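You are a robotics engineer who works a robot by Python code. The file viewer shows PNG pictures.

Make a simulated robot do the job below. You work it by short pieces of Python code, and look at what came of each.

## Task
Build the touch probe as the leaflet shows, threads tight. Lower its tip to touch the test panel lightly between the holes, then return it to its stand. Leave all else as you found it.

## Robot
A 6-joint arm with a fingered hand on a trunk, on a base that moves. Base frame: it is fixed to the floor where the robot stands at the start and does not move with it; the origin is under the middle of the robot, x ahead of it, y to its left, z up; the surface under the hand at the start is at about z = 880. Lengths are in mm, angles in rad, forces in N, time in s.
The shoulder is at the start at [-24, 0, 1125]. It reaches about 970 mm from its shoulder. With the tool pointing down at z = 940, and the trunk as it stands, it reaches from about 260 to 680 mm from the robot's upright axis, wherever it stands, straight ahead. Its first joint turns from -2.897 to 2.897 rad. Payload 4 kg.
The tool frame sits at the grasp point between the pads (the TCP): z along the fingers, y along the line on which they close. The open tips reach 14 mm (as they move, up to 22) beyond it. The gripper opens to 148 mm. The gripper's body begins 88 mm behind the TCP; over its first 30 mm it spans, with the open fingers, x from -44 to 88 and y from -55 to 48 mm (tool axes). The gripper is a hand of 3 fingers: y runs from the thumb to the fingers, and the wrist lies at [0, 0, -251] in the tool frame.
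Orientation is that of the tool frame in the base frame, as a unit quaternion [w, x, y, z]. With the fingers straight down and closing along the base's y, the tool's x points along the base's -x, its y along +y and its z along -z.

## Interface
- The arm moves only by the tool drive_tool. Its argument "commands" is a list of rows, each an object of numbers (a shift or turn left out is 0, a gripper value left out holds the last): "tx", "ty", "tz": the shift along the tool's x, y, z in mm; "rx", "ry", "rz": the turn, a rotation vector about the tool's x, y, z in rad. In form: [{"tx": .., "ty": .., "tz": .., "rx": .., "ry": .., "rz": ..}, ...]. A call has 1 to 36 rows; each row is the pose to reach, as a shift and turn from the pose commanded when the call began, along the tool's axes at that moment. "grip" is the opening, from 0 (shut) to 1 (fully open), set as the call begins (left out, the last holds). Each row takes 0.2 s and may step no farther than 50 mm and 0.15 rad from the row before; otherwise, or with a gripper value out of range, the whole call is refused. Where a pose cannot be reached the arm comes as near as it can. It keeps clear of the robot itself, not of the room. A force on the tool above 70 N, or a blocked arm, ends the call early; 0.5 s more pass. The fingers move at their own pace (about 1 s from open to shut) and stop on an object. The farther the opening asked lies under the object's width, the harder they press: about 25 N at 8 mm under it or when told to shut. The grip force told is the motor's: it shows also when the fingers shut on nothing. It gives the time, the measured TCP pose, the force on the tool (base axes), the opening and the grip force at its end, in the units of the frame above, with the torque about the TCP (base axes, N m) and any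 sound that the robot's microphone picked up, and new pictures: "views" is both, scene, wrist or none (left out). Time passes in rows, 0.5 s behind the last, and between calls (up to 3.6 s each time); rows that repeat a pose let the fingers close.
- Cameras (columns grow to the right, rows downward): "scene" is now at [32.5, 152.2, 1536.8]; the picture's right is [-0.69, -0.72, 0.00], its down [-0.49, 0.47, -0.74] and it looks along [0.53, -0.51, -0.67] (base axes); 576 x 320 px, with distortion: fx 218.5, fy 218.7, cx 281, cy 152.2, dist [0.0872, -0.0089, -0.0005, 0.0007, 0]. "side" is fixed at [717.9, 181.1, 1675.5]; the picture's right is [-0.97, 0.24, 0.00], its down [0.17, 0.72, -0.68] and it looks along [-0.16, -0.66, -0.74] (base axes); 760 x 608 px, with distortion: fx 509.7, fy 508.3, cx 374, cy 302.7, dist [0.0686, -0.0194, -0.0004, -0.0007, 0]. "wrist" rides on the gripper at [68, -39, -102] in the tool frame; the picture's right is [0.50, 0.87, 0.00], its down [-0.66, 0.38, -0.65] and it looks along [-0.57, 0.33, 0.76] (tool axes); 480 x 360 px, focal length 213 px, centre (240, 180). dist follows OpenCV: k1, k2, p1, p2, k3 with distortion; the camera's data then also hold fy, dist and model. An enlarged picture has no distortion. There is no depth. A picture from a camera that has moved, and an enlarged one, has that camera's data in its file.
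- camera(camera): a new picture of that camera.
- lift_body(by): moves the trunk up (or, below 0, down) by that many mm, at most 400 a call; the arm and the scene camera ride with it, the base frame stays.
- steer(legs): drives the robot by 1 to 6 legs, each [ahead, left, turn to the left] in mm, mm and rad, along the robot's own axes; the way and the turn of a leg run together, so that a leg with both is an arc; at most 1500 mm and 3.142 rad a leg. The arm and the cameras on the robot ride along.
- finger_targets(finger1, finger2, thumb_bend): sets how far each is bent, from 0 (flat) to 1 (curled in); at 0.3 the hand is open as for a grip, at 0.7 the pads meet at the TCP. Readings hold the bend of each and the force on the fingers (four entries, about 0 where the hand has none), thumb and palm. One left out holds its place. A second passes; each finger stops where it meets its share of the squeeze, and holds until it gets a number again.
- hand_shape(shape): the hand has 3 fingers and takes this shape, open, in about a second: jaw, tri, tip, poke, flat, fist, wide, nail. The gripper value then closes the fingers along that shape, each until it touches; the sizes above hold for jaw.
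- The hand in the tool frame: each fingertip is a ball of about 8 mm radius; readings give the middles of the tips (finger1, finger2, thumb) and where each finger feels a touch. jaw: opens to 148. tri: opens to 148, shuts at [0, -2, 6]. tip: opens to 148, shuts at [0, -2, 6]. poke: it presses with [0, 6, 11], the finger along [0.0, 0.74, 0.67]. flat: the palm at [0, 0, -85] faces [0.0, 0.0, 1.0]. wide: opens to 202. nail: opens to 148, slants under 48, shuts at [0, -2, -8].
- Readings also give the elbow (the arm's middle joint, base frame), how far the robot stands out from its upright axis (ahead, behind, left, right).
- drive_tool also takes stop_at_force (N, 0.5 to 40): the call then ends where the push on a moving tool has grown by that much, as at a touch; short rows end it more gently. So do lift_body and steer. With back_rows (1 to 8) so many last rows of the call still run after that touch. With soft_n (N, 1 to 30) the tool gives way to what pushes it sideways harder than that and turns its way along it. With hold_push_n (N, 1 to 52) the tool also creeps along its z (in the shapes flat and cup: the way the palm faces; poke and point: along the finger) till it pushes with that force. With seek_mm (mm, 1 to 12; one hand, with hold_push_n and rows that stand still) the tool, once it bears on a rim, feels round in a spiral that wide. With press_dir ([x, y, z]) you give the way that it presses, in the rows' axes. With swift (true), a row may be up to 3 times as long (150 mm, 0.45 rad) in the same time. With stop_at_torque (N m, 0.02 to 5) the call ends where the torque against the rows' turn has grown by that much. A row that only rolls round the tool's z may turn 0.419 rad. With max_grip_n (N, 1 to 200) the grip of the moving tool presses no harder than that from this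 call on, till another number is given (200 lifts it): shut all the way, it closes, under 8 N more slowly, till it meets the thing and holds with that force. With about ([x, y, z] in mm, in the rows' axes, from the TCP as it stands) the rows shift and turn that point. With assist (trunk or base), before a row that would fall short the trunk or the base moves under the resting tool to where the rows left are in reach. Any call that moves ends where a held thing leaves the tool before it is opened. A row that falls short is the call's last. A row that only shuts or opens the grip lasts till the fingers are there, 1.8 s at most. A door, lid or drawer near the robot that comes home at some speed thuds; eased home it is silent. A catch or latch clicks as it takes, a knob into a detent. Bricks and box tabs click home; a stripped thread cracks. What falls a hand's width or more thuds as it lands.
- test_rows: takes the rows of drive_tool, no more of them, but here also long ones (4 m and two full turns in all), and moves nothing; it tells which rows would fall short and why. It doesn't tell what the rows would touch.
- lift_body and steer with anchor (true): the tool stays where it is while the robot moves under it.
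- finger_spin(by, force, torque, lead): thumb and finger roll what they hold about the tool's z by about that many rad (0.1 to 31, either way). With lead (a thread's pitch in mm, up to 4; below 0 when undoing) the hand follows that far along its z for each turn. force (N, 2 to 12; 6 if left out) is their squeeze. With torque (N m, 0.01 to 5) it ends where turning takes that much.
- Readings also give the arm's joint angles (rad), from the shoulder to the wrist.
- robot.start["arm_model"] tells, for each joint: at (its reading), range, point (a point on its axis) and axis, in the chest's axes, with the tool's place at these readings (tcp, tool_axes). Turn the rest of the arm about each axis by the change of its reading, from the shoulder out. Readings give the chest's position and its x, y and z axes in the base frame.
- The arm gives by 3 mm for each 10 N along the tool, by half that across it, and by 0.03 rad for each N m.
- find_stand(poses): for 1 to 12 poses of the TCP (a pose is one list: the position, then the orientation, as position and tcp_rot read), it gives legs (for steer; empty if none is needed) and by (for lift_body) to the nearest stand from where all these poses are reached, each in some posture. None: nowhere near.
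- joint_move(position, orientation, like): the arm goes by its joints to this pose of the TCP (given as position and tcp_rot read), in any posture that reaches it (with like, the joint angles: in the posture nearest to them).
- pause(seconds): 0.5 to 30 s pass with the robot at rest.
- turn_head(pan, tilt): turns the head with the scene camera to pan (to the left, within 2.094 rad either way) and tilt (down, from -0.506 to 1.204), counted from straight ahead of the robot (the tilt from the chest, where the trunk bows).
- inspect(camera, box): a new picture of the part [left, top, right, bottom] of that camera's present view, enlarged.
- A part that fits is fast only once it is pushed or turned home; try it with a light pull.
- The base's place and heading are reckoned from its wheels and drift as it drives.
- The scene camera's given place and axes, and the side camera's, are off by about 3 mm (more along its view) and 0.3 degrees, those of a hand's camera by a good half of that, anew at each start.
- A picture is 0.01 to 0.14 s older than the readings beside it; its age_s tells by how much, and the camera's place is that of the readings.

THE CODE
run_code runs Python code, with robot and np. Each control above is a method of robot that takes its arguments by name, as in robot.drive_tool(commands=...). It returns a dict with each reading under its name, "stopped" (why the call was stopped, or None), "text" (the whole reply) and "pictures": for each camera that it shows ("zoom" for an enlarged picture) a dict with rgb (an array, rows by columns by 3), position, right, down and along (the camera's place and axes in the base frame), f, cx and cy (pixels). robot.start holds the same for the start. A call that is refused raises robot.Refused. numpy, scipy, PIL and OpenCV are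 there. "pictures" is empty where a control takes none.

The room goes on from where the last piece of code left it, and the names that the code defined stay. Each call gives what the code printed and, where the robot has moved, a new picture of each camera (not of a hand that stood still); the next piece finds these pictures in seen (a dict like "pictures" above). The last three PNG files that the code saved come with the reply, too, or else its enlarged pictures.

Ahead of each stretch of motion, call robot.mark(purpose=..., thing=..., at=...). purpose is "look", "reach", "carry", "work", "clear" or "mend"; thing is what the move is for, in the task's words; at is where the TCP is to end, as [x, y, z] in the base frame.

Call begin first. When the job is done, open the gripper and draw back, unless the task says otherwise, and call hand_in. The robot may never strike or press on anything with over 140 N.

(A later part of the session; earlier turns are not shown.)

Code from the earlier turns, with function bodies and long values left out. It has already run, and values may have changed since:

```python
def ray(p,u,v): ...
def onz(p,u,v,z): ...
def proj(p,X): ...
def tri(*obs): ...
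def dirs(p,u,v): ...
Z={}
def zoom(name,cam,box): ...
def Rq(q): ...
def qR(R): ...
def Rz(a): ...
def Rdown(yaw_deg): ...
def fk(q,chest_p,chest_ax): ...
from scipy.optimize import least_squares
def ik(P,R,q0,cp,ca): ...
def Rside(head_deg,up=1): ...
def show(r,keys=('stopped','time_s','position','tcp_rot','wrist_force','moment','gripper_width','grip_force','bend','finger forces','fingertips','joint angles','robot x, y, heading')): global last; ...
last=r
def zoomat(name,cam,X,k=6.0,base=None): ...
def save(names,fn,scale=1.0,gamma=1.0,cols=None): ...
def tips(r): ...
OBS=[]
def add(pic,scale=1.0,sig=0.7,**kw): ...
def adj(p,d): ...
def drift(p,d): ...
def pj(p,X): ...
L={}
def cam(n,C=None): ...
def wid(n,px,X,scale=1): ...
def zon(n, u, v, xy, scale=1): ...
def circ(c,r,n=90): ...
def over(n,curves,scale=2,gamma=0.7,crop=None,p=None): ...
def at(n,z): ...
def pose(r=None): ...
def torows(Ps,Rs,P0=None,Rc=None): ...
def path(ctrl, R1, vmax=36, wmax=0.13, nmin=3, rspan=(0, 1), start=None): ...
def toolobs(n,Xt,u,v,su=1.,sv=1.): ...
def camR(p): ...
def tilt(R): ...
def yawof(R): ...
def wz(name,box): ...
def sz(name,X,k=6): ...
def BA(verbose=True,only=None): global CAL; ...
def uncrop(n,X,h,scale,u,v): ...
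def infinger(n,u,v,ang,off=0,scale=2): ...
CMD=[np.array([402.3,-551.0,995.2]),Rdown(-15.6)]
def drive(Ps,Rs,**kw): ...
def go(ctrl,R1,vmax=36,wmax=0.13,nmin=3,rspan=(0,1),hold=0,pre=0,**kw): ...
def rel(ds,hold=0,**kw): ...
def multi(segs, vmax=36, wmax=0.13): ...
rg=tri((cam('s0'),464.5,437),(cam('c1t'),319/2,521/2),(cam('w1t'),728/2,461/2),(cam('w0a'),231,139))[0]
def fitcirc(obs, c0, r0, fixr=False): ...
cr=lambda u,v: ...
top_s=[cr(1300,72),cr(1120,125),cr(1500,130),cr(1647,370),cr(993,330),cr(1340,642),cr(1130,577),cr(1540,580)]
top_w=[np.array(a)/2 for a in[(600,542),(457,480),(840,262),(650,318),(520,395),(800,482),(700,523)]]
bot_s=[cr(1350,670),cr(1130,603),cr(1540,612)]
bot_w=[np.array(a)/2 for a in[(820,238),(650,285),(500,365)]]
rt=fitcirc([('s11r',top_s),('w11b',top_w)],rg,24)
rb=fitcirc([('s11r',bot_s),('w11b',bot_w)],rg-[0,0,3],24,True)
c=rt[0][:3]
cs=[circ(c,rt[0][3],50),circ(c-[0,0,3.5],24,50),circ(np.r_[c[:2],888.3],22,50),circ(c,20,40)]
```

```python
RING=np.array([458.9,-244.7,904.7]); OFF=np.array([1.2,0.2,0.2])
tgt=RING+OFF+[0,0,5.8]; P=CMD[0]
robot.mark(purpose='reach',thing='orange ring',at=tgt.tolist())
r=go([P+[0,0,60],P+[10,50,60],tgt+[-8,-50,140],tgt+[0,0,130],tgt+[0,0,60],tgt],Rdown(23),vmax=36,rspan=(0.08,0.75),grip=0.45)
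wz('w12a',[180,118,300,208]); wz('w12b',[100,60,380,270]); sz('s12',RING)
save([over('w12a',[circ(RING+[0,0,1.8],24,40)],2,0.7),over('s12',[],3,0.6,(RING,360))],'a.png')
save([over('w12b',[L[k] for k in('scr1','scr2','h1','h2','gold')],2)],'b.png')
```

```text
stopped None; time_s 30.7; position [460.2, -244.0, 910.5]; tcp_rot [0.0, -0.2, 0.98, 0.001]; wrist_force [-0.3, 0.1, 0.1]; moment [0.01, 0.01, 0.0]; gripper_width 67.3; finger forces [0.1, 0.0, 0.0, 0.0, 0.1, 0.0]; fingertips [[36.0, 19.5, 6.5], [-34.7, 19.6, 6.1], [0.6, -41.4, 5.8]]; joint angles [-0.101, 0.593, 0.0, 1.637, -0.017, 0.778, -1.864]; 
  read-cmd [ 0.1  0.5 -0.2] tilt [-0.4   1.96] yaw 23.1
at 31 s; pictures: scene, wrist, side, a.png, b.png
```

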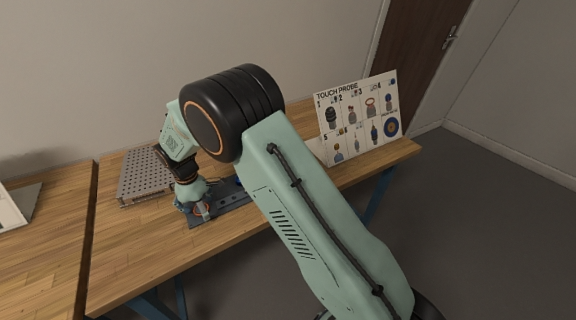

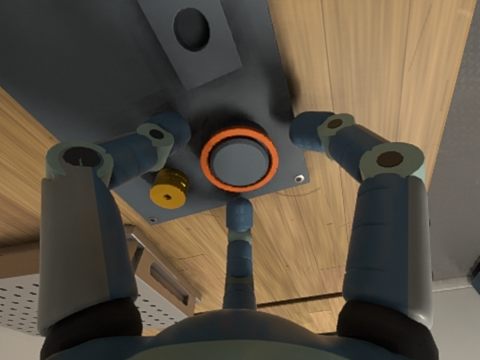

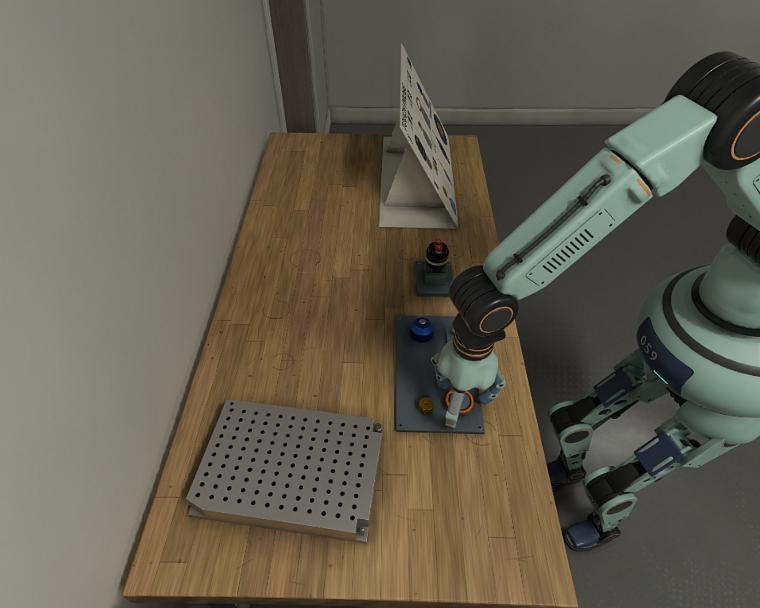

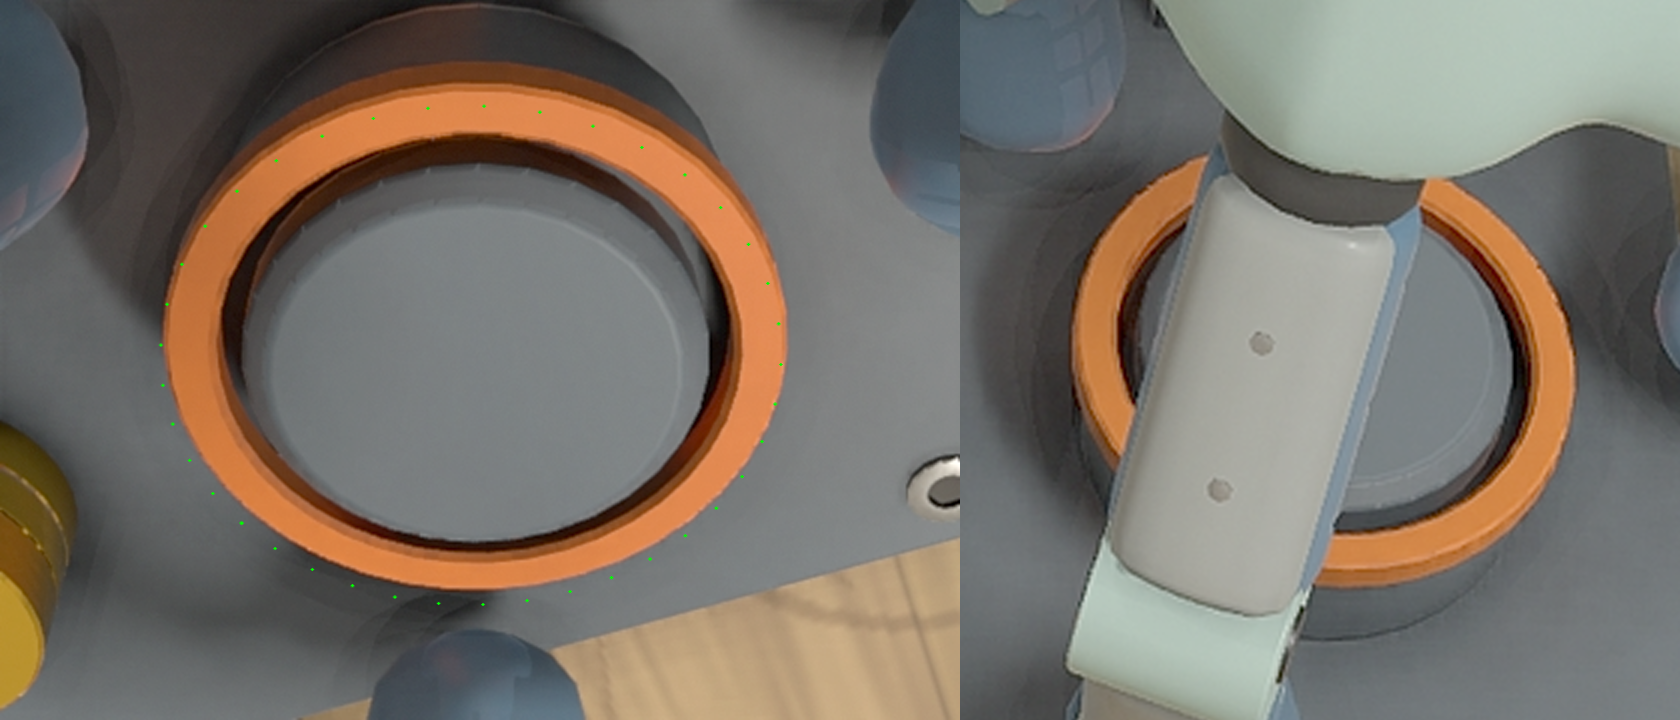

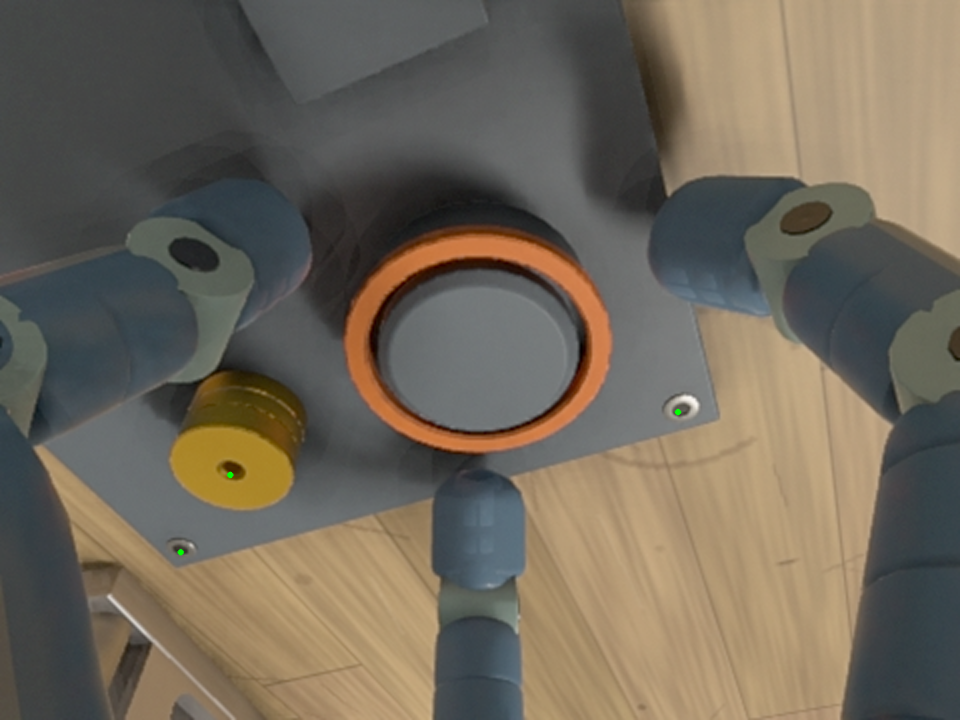

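```python
th=np.arctan2(0.6535,0.757); er=np.array([np.cos(np.radians(30)),-np.sin(np.radians(30)),0]); ez=np.array([0,0,1.])
TA=-np.sin(th)*er+np.cos(th)*ez; TR_=np.array([.5,np.sqrt(.75),0]); TD=np.cross(TA,TR_); TP=78.45*er-102*ez
MC=np.stack([TR_,TD,TA],1)
def tcam(n):
    q=dict(Z[n]); q.update(position=TP,right=TR_,down=TD,along=TA); return q
def toolpose(n):
    p=cam(n); R=np.stack([p['right'],p['down'],p['along']],1)@MC.T; return p['position']-R@TP,R
add('w12b',2,gold=(231,469),scr2=(181,547),scr1=(681,407))
BA(False)
for n,k in(('w5a','nub5'),('w9a','nub9'),('w12a','RING')):
    P,R=toolpose(n); X=L[k] if k in L else RING; print(n,P,1000*R[:2,2],R.T@(X-P))
def fittool(n,uv,c0,r0,scale=2,tilt=False):
    p=tcam(n); uv=np.array(uv)/scale
    def f(x):
        q=pj(p,circ(x[:3],r0,1440)); s=p['f']/((x[:3]-TP)@TA); out=[]
        for a in uv:
            D=np.linalg.norm(q-a,axis=1); i=min(max(D.argmin(),1),len(q)-2); t=q[i+1]-q[i-1]; t/=np.linalg.norm(t); e=a-q[i]; out.append((t[0]*e[1]-t[1]*e[0])/s)
        return np.array(out)
    s=least_squares(f,np.array(c0,float)); return s.x,round(np.abs(s.fun).max(),2)
print(fittool('w12a',[(480,84),(166,335),(786,335),(480,590),(280,524),(680,520),(270,162),(690,162)],[0,0,4],23.8))
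```

```text
rms 0.41 []
w5a [ 400.85 -551.6  1010.69] [-1.18  0.43] [ 0.09 -0.65  0.43]
w9a [ 396.77 -569.11 1009.45] [-1.84  1.73] [ 0.42 -1.94 -1.51]
w12a [ 458.2  -245.12  910.88] [0.06 3.76] [-0.8   0.09  6.19]
(array([-0.85,  0.24,  5.33]), np.float64(0.5))
at 31 s; pictures: none, as the robot has not moved
```

```python
r=drive([CMD[0]+[0,0,-0.4]]*2,[CMD[1]]*2,grip=0.0,max_grip_n=8); print(r.get('touch'),r['grip_force'])
wz('w13a',[180,118,300,208]); save(['w13a'],'a.png',2,0.7)
```

```text
stopped None; time_s 32.5; position [459.4, -244.6, 909.8]; tcp_rot [0.0, -0.2, 0.98, 0.001]; wrist_force [-0.8, 0.4, -0.6]; moment [-0.03, 0.02, 0.01]; gripper_width 43.0; finger forces [6.3, 6.2, 0.0, 0.1, 6.3, 0.1]; fingertips [[24.2, 14.8, 5.8], [-26.5, 16.1, 5.1], [0.0, -28.3, 4.8]]; joint angles [-0.101, 0.595, 0.0, 1.637, -0.017, 0.777, -1.864]; 
  read-cmd [-0.7 -0.1 -0.5] tilt [-0.4   1.96] yaw 23.1
[[19.6, 12.3, 6.2], [-22.0, 10.8, 5.0], [0.4, -21.5, 4.8]] 7.7
at 33 s; pictures: scene, wrist, side, a.png
```

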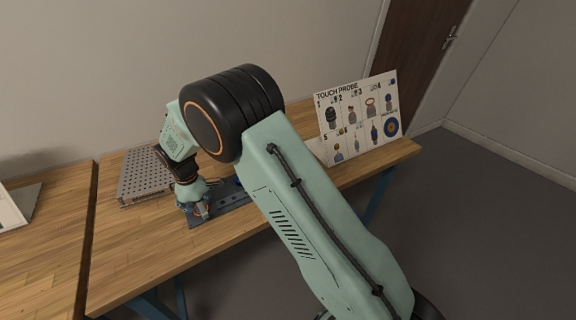

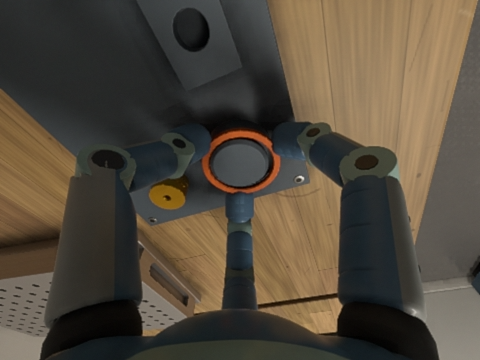

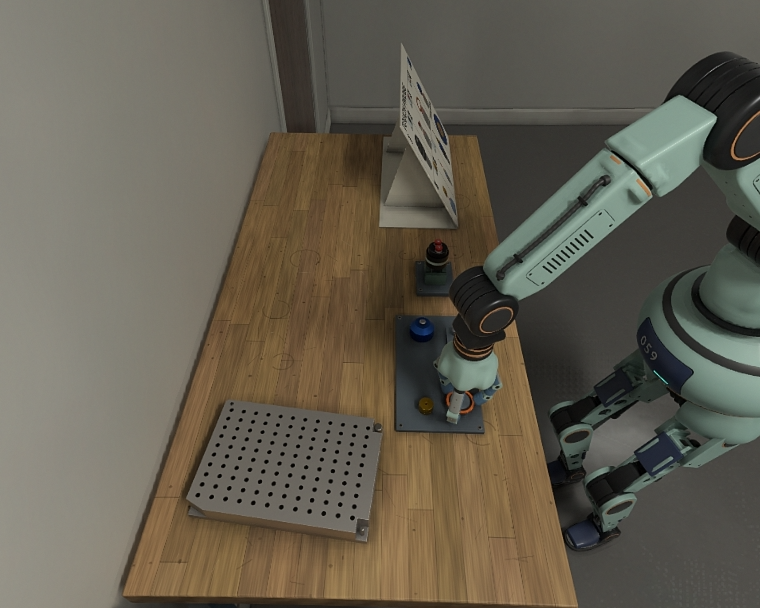

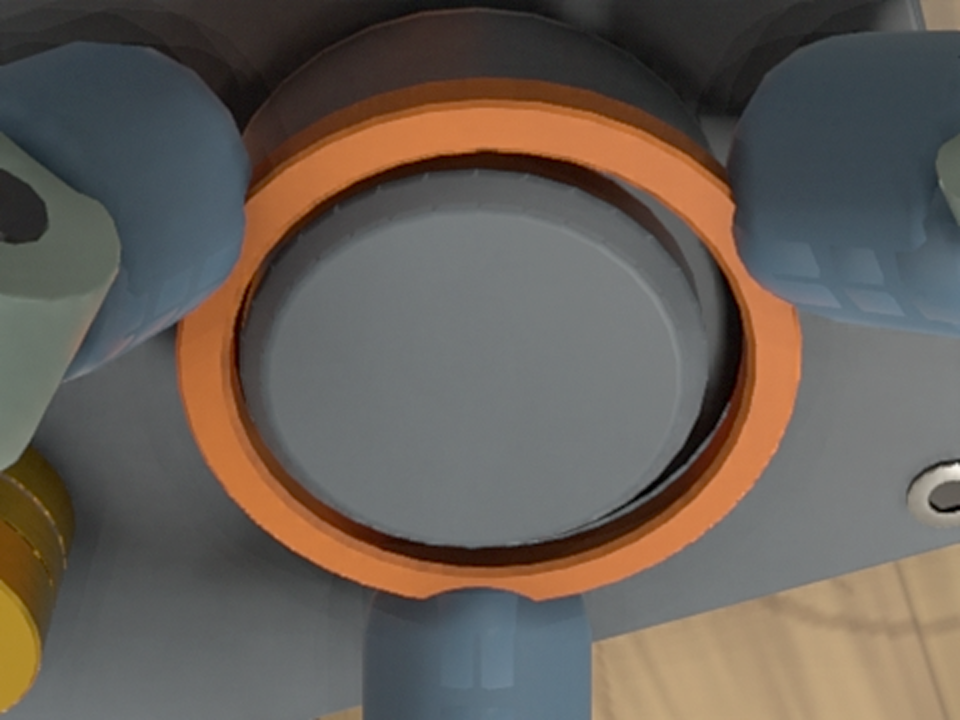

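```python
c,e=fittool('w13a',[(490,99),(180,350),(800,345),(400,595),(570,592),(290,540),(700,528),(330,135),(650,135)],[0,0,4],23.8); print(c,e)
AX=(L['wF']+L['wN'])/2; R1=Rdown(-15.6)
tgt=np.r_[(AX+[1.3,0.8,0]-R1@[c[0],c[1],0])[:2],995.]; print(tgt)
P=CMD[0]
robot.mark(purpose='carry',thing='orange ring',at=[tgt[0],tgt[1],973])
r=go([P+[0,0,60],P+[0,0,100],P+[-10,-60,150],tgt+[10,50,70],tgt+[0,0,50],tgt+[0,0,25],tgt],R1,vmax=32,rspan=(0.12,0.85))
wz('w14a',[180,112,300,202]); wz('w14b',[140,10,380,190]); sz('s14',AX)
save([over('w14a',[],2,0.6),over('s14',[],4,0.6,(AX,360))],'a.png'); save([over('w14b',[],2,0.6)],'b.png')
```

```text
[-0.24  0.93  3.45] 0.39
[ 399.41 -560.79  995.  ]
stopped None; time_s 36.6; position [399.4, -561.0, 994.9]; tcp_rot [0.0, 0.136, 0.991, -0.001]; wrist_force [-0.3, 0.1, -0.1]; moment [0.03, -0.02, -0.01]; gripper_width 43.8; finger forces [6.7, 6.3, 0.0, 0.1, 6.4, 0.0]; fingertips [[25.0, 13.9, 6.0], [-25.5, 15.0, 4.0], [0.0, -28.3, 4.8]]; joint angles [0.513, 0.492, 0.0, 1.569, 0.08, 0.965, -1.857]; 
  read-cmd [-0.01 -0.21 -0.1 ] tilt [-0.27 -1.98] yaw -15.6
at 37 s; pictures: scene, wrist, side, a.png, b.png
```

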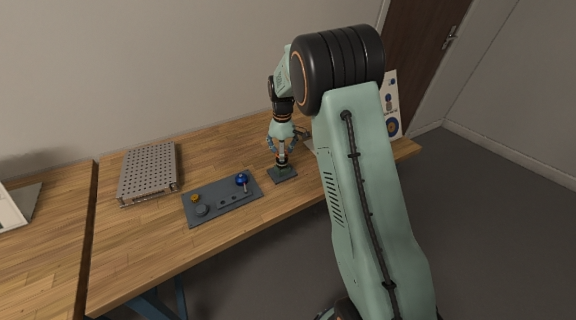

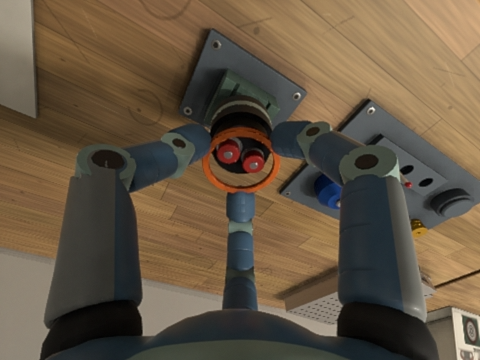

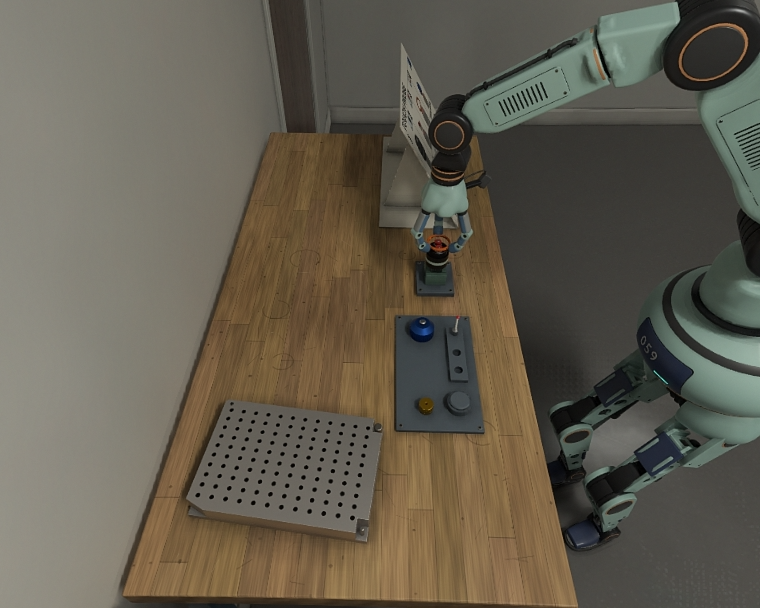

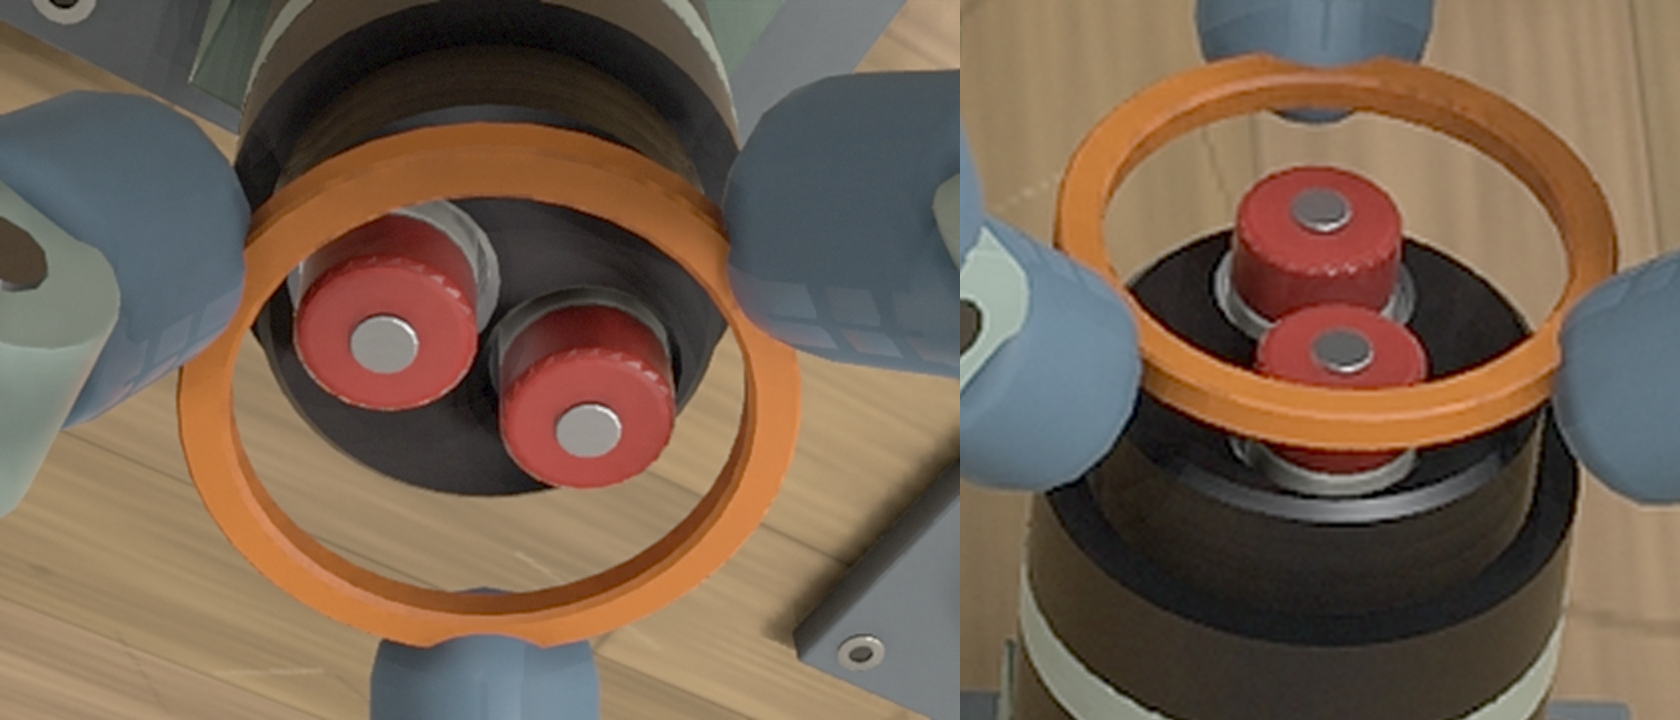

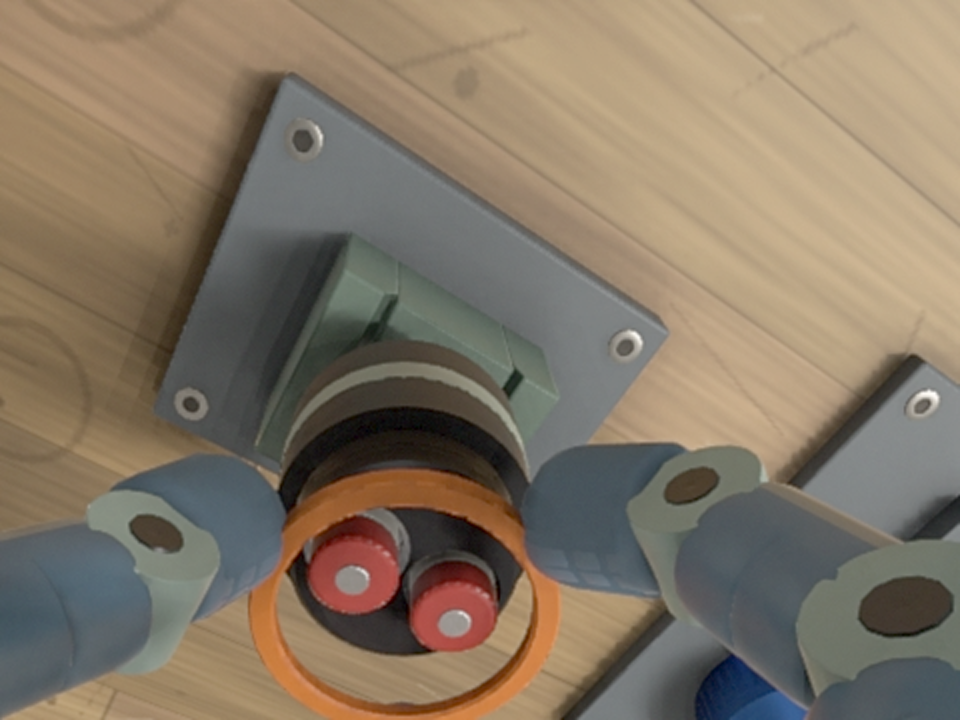

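```python
add('w14b',2,st4=(304,139),st2=(625,344),st3=(190,404),scr4=(923,404))
add('w14a',2,sig=1.2,nubF=(384,343),nubN=(588,430),scr3=(861,653))
cr=lambda u,v: np.array(uncrop('s14',AX,360,4,u-960,v))
# inner top edge of the ring where it forms the outline; neck outline
rs=[cr(1057,220),cr(1617,245),cr(1170,80),cr(1500,98),cr(1340,419),cr(1200,392),cr(1480,397)]
ns=[cr(1315,521),cr(1170,480),cr(1460,490),cr(1160,258),cr(1490,282)]
BA(False); AX=(L['wF']+L['wN'])/2
rw=[np.array(a)/2 for a in[(180,390),(801,395),(400,640),(570,641),(290,590),(700,573),(490,146)]]
nw=[np.array(a)/2 for a in[(490,104),(490,496),(300,410),(700,380)]]
a=fitcirc([('s14',rs),('w14a',rw)],AX+[0,0,13],23.8); b=fitcirc([('s14',ns),('w14a',nw)],AX-[0,0,1],19.5); print(a,b,AX,toolpose('w14a')[0])
cs=[circ(a[0][:3],a[0][3],50),circ(b[0][:3],b[0][3],50),circ(b[0][:3]-[0,0,12],23.5,50)]
save([over('w14a',cs,2,0.6),over('s14',cs,4,0.6,(AX,360))],'a.png')
```

```text
rms 0.42 []
(array([ 398.64, -560.7 ,  991.44,   23.73]), np.float64(0.45134944978807295)) (array([ 398.74, -560.61,  976.11,   19.31]), np.float64(0.40223504584369113)) [ 398.63 -560.68  977.12] [ 398.64 -561.35  994.28]
at 37 s; pictures: a.png
```

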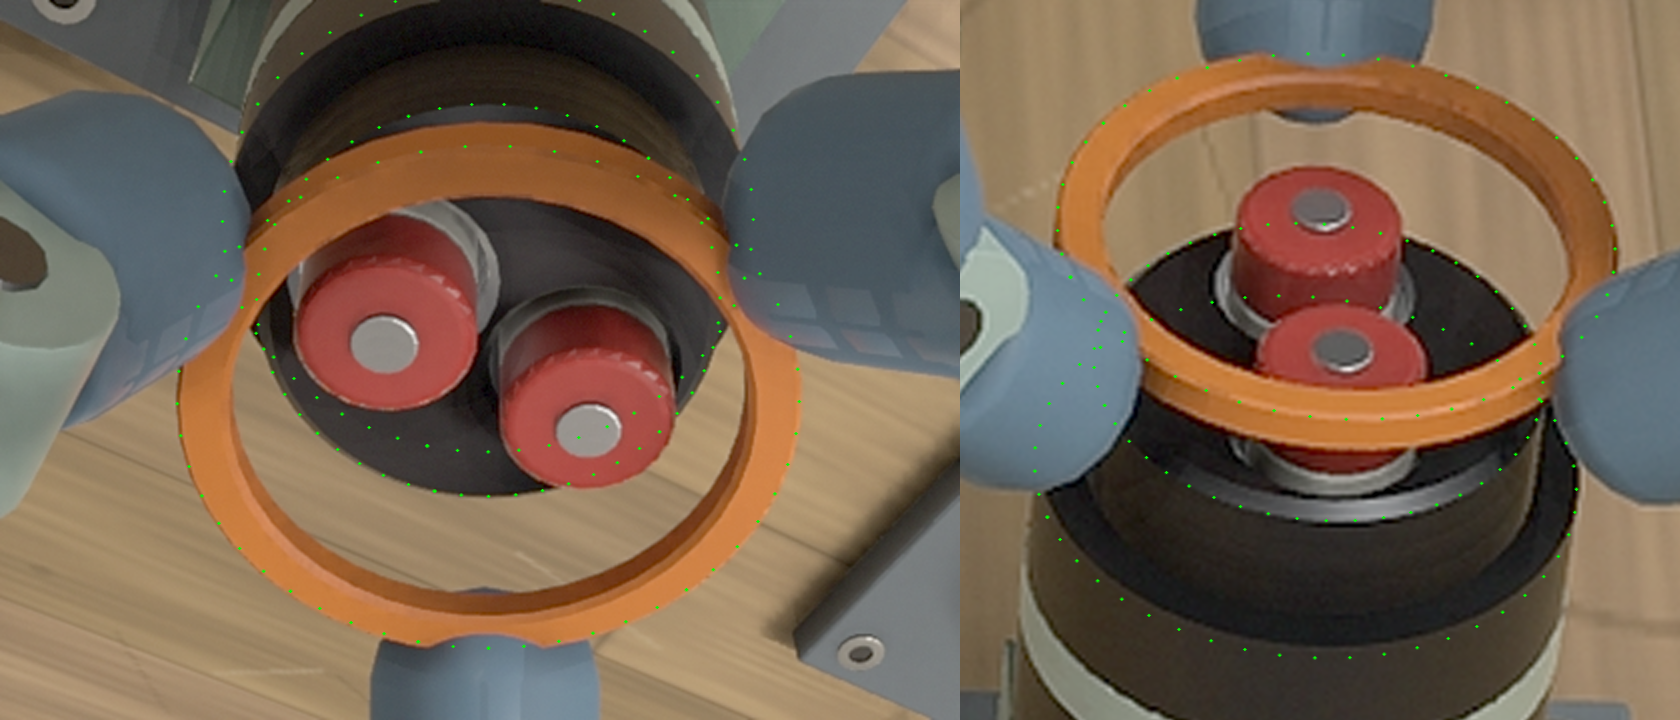

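```python
d=np.array([0.1,0.1,0])
r=rel([d+[0,0,-z] for z in (4,8,12,15,18,20.5,22.3)],stop_at_force=4)
wz('w15a',[180,112,300,202]); sz('s15',AX)
save([over('w15a',[],2,0.6),over('s15',[],4,0.6,(AX,360))],'a.png')
```

```text
stopped None; time_s 38.3; position [399.9, -560.7, 972.6]; tcp_rot [0.0, 0.136, 0.991, -0.001]; wrist_force [-0.7, -0.1, 2.4]; moment [-0.03, 0.01, -0.03]; gripper_width 43.8; finger forces [6.8, 5.8, 0.1, 0.0, 6.6, 0.0]; fingertips [[25.2, 14.3, 4.8], [-25.5, 14.3, 5.0], [0.0, -28.3, 4.8]]; joint angles [0.51, 0.522, 0.0, 1.588, 0.082, 0.916, -1.857]; 
  read-cmd [ 0.39 -0.01 -0.1 ] tilt [-0.27 -1.98] yaw -15.6
at 38 s; pictures: scene, wrist, side, a.png
```

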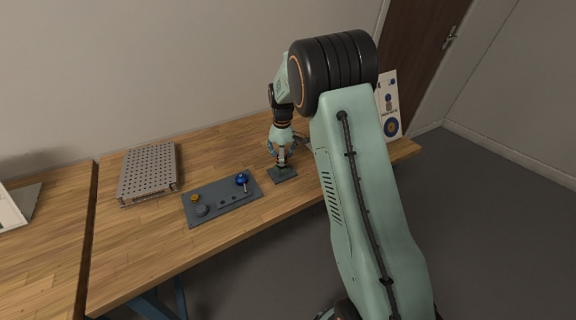

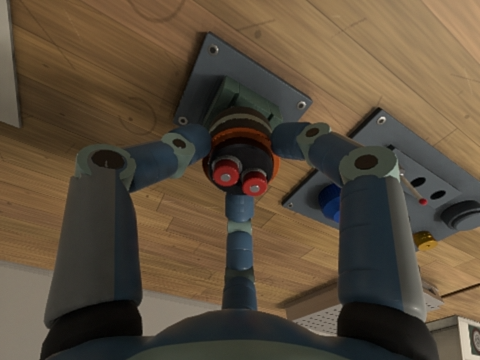

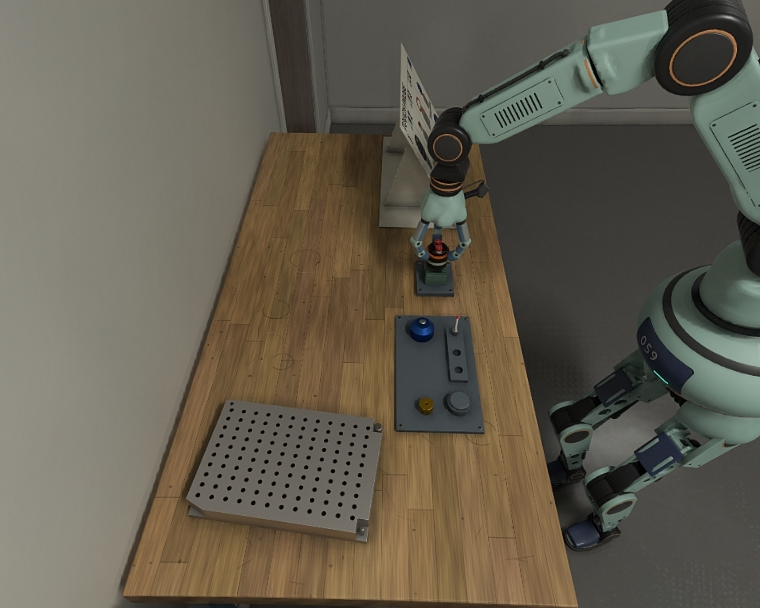

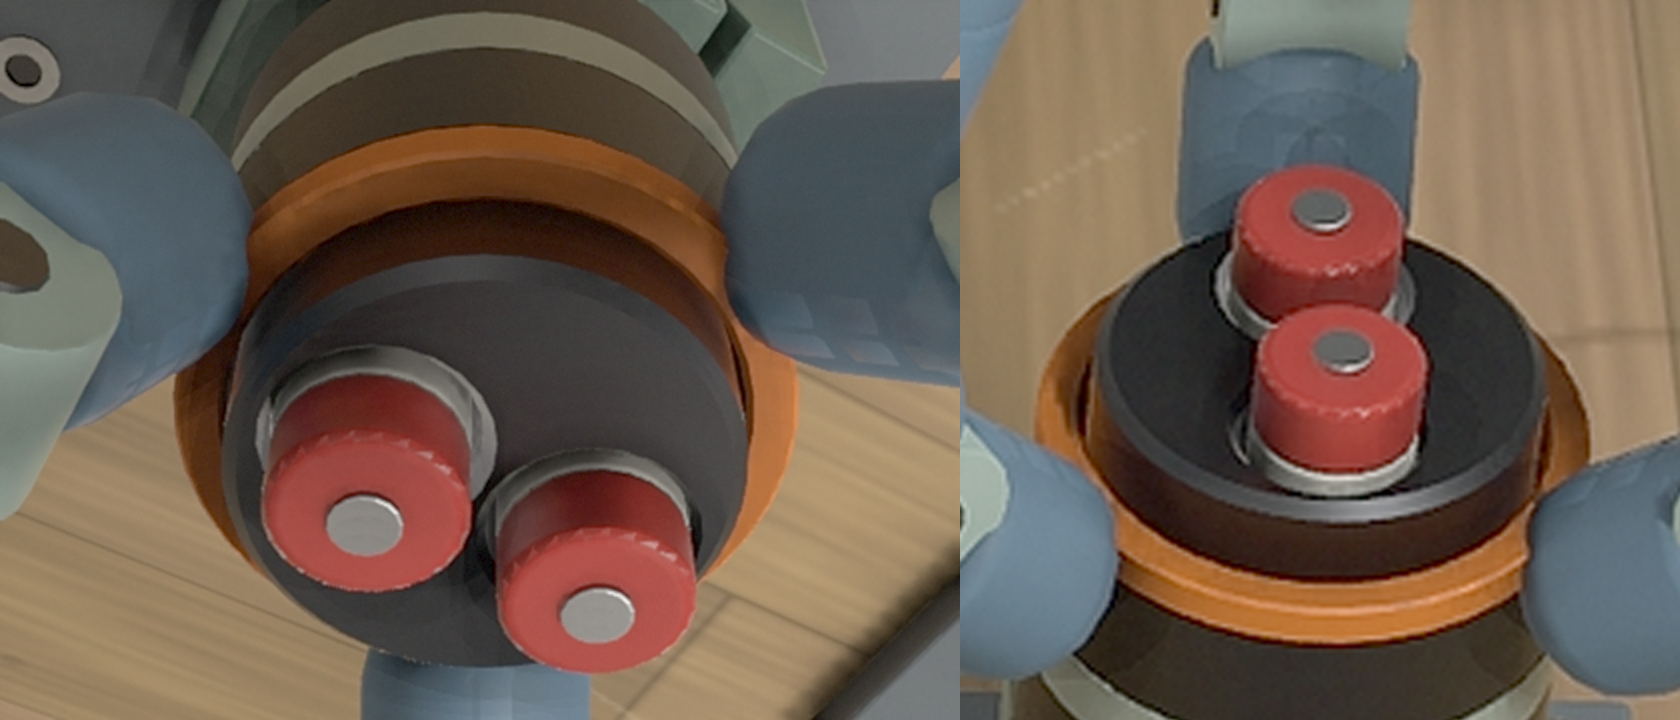

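```python
robot.mark(purpose='clear',thing='orange ring',at=last['position'])
r=drive([CMD[0]],[CMD[1]],grip=0.46)
sz('s16',AX); sz('s16c',L['cap'])
def capc(c,z0): # outline of the cap with its foot at z0
    return [circ([c[0],c[1],z0],24,50),circ([c[0],c[1],z0+19],24,50),circ([c[0],c[1],z0+31],13,30),circ([c[0],c[1],z0+36],5,16)]
cs=capc(L['cap'],888.3)
save([over('s16',[],4,0.6,(AX,360)),over('s16c',cs,4,0.55,(L['cap']-[0,0,15],360)),over('c1t',cs,6,0.6,(L['cap']-[0,0,15],330))],'a.png')
```

```text
stopped None; time_s 39.5; position [400.2, -560.5, 970.7]; tcp_rot [0.0, 0.136, 0.991, -0.001]; wrist_force [-0.8, 0.0, -0.1]; mean force [-0.17, -0.16, 0.68]; moment [-0.02, 0.01, 0.01]; gripper_width 68.5; finger forces [0.1, 0.0, 0.0, 0.0, 0.0, 0.0]; fingertips [[34.4, 21.7, 5.0], [-36.4, 21.1, 5.8], [-0.3, -41.1, 5.1]]; joint angles [0.51, 0.522, 0.0, 1.588, 0.082, 0.915, -1.857]; 
  read-cmd [ 0.69  0.19 -2.  ] tilt [-0.27 -1.98] yaw -15.6
at 40 s; pictures: scene, wrist, side
```

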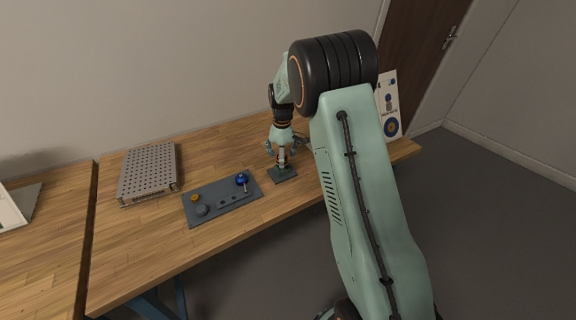

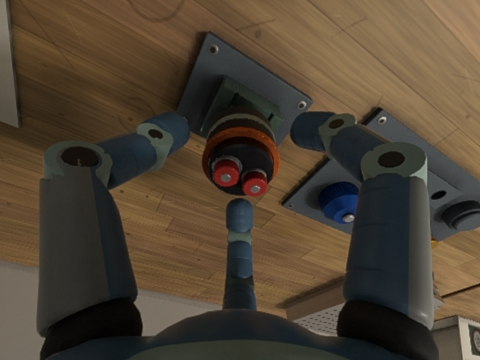

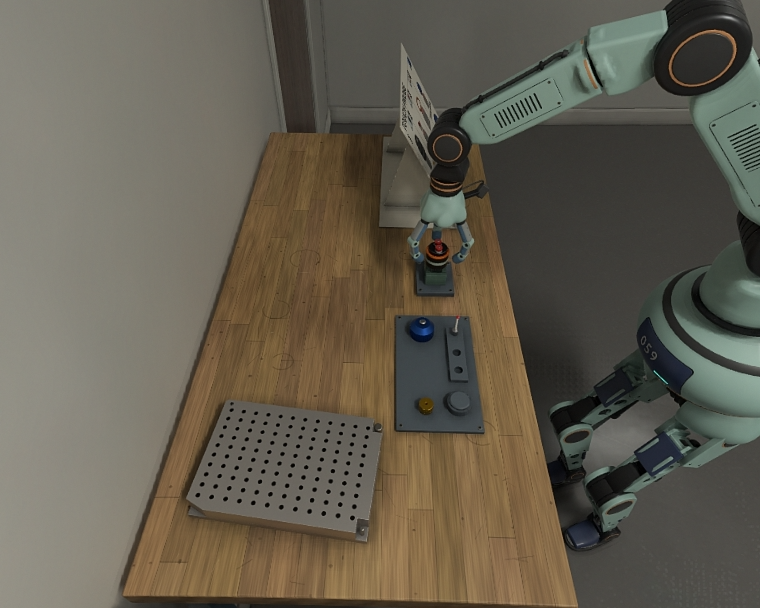

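View /workdir/runs/start0/a.png

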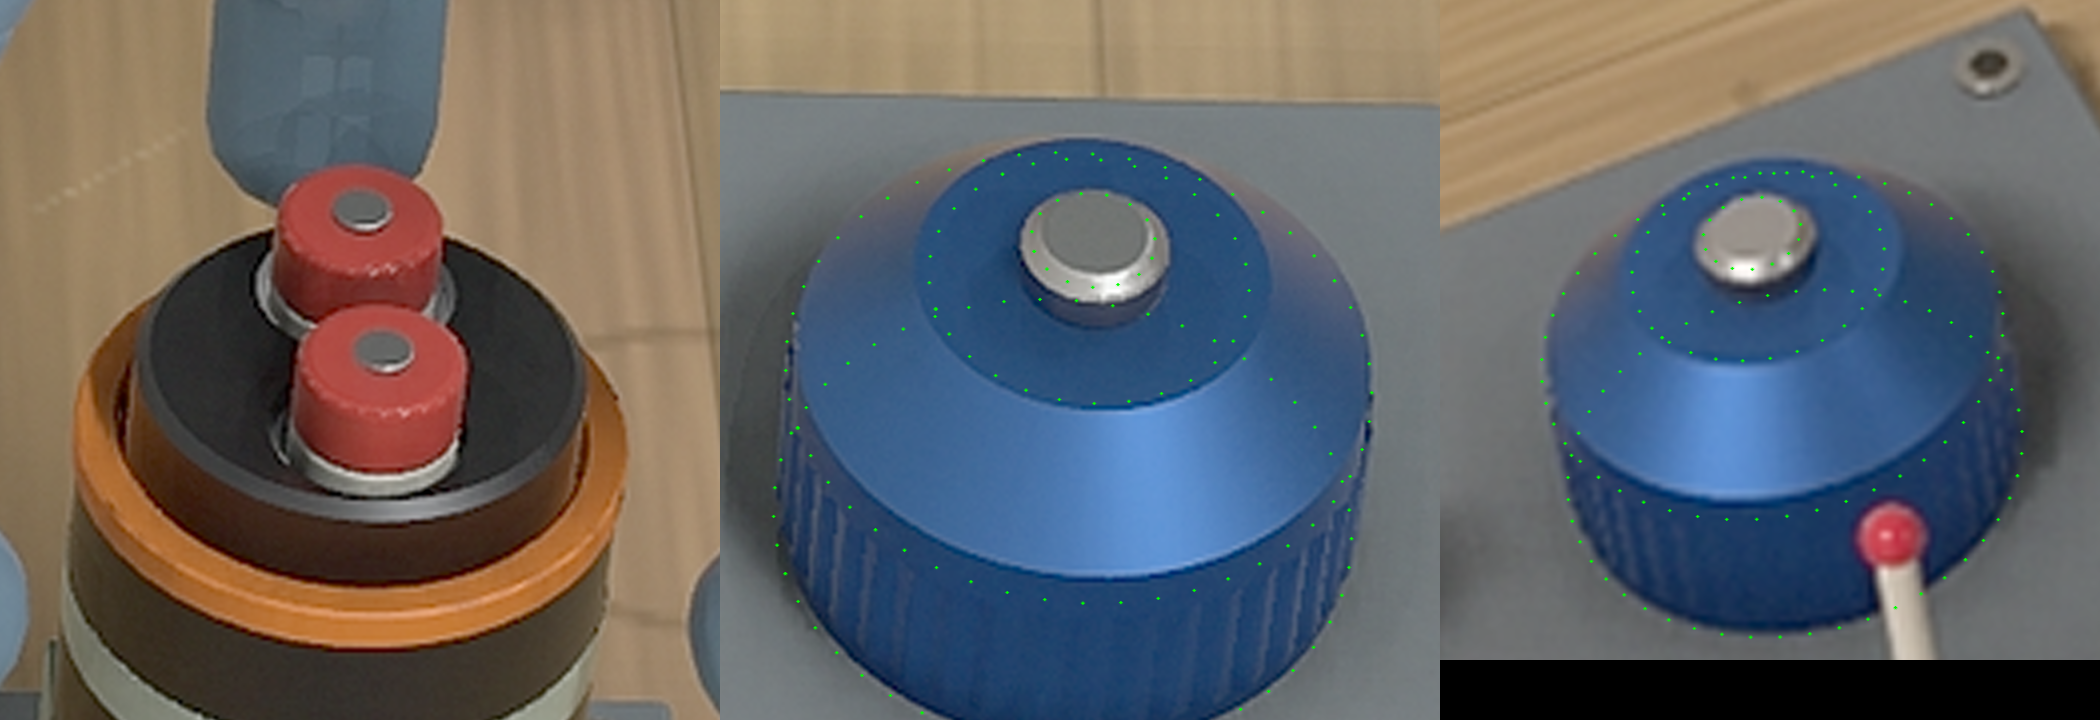

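```python
OFF=np.array([1.2,0.5,0.2])
tgt=np.r_[L['cap'][:2],908.3]+OFF; P=CMD[0]
robot.mark(purpose='reach',thing='blue cap',at=tgt.tolist())
r=go([P+[0,0,70],P+[3,6,100],tgt+[-5,-15,150],tgt+[0,0,130],tgt+[0,0,60],tgt],Rdown(44),vmax=32,rspan=(0.15,0.7))
wz('w17a',[180,112,300,202]); wz('w17b',[240,40,480,220])
save([over('w17a',[],2,0.6),over('w17b',[L[k] for k in('scr4','ruby','h2','h1')],2,0.7)],'d.png')
```

```text
stopped None; time_s 44.2; position [473.2, -417.0, 907.5]; tcp_rot [0.0, -0.376, 0.927, 0.001]; wrist_force [-0.1, 0.9, 0.8]; moment [0.01, 0.0, 0.04]; gripper_width 68.4; finger forces [0.0, 0.1, 0.0, 0.1, 0.0, 0.1]; fingertips [[34.4, 21.7, 5.0], [-36.4, 21.1, 5.8], [-0.3, -41.1, 5.1]]; joint angles [0.213, 0.654, 0.0, 1.531, 0.038, 0.829, -2.581]; 
  read-cmd [-0.81  0.16 -1.  ] tilt [-0.75  1.85] yaw 44.2
at 44 s; pictures: scene, wrist, side, d.png
```

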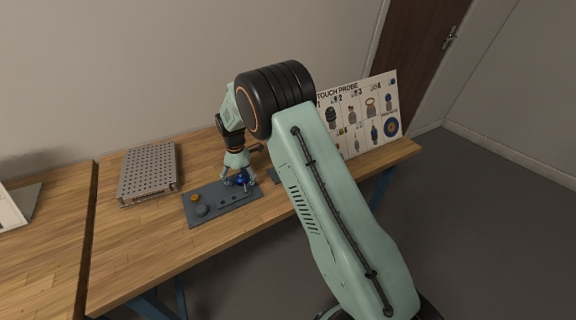

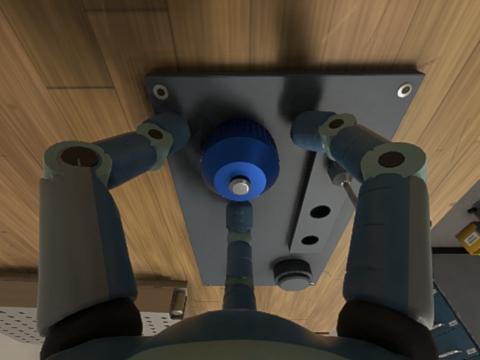

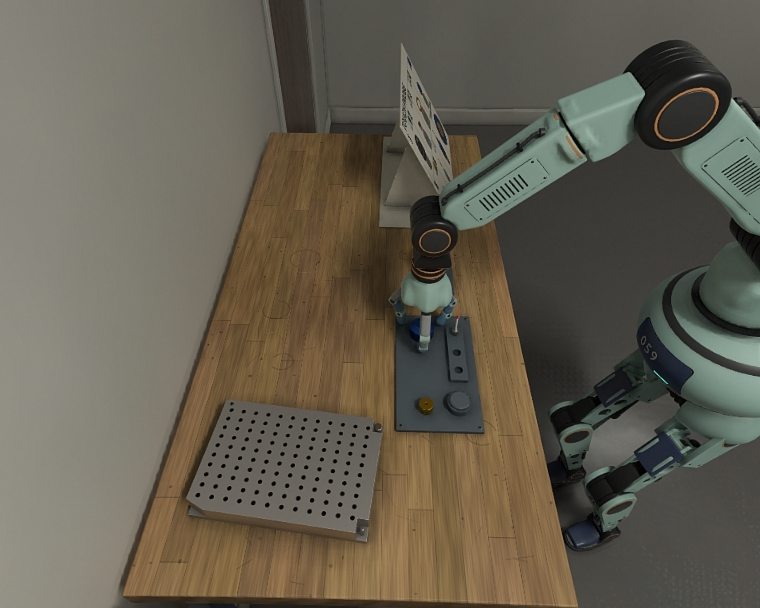

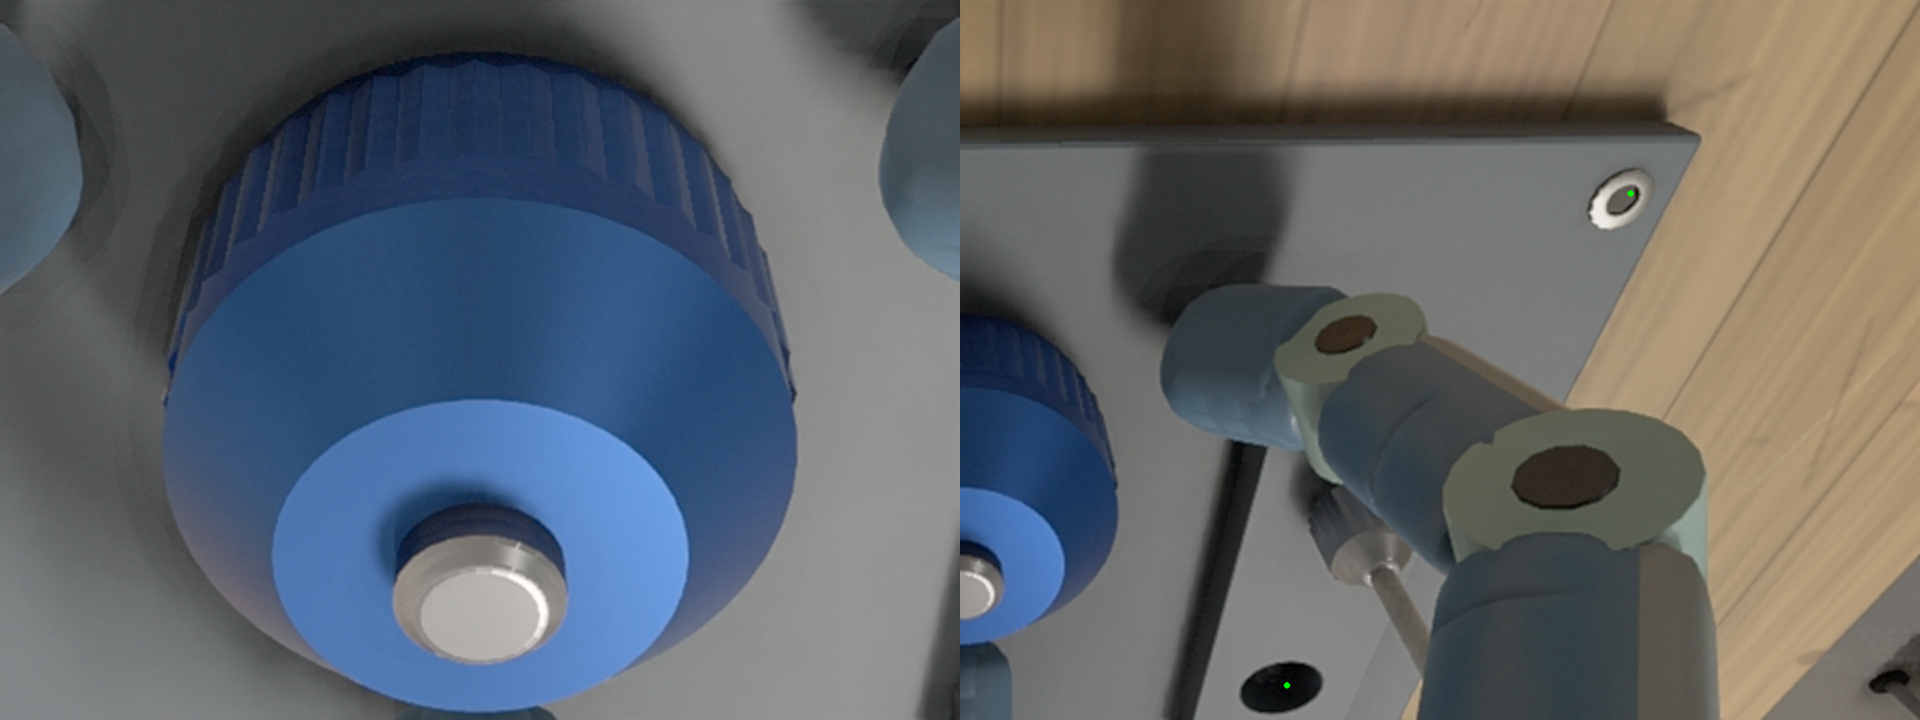

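```python
add('w17a',2,sig=1.2,cap=(481,615)); add('w17b',2,scr4=(661,198),h2=(321,687))
BA(False); P,R=toolpose('w17a'); print(P,R.T@(L['cap']-P),L['cap'])
c,e=fittool('w17a',[(480,197),(163,450),(797,450),(260,275),(700,275),(250,612),(710,612)],[0,0,-2],23.3); print(c,e)
off=R.T@(L['cap']-P)
if np.linalg.norm(off[:2])<1.0:
    r=drive([CMD[0]],[CMD[1]],grip=0.0,max_grip_n=25); print(r.get('touch'),r['grip_force'])
    wz('w18a',[180,112,300,202]); save([over('w18a',[],2,0.6)],'a.png')
```

```text
rms 0.43 []
[ 472.56 -417.55  907.5 ] [ -0.76   0.54 -17.28] [ 472.77 -416.69  924.78]
[-0.86  0.5  -2.22] 0.27
stopped None; time_s 45.7; position [472.9, -416.6, 907.6]; tcp_rot [0.0, -0.376, 0.927, 0.0]; wrist_force [-0.9, -0.6, 0.9]; mean force [0.05, -0.29, 0.29]; moment [0.0, 0.0, 0.0]; gripper_width 44.1; finger forces [17.0, 15.5, 0.1, 0.1, 16.3, 0.0]; fingertips [[25.6, 14.0, 4.7], [-24.0, 14.9, 4.6], [-1.1, -28.5, 5.4]]; joint angles [0.211, 0.653, 0.0, 1.532, 0.038, 0.827, -2.58]; 
  read-cmd [-1.11  0.56 -0.9 ] tilt [0. 0.] yaw 44.2
[[20.6, 11.5, 5.0], [-20.0, 12.0, 5.8], [-0.9, -24.0, 4.9]] 25.4
at 46 s; pictures: scene, wrist, side, a.png
```

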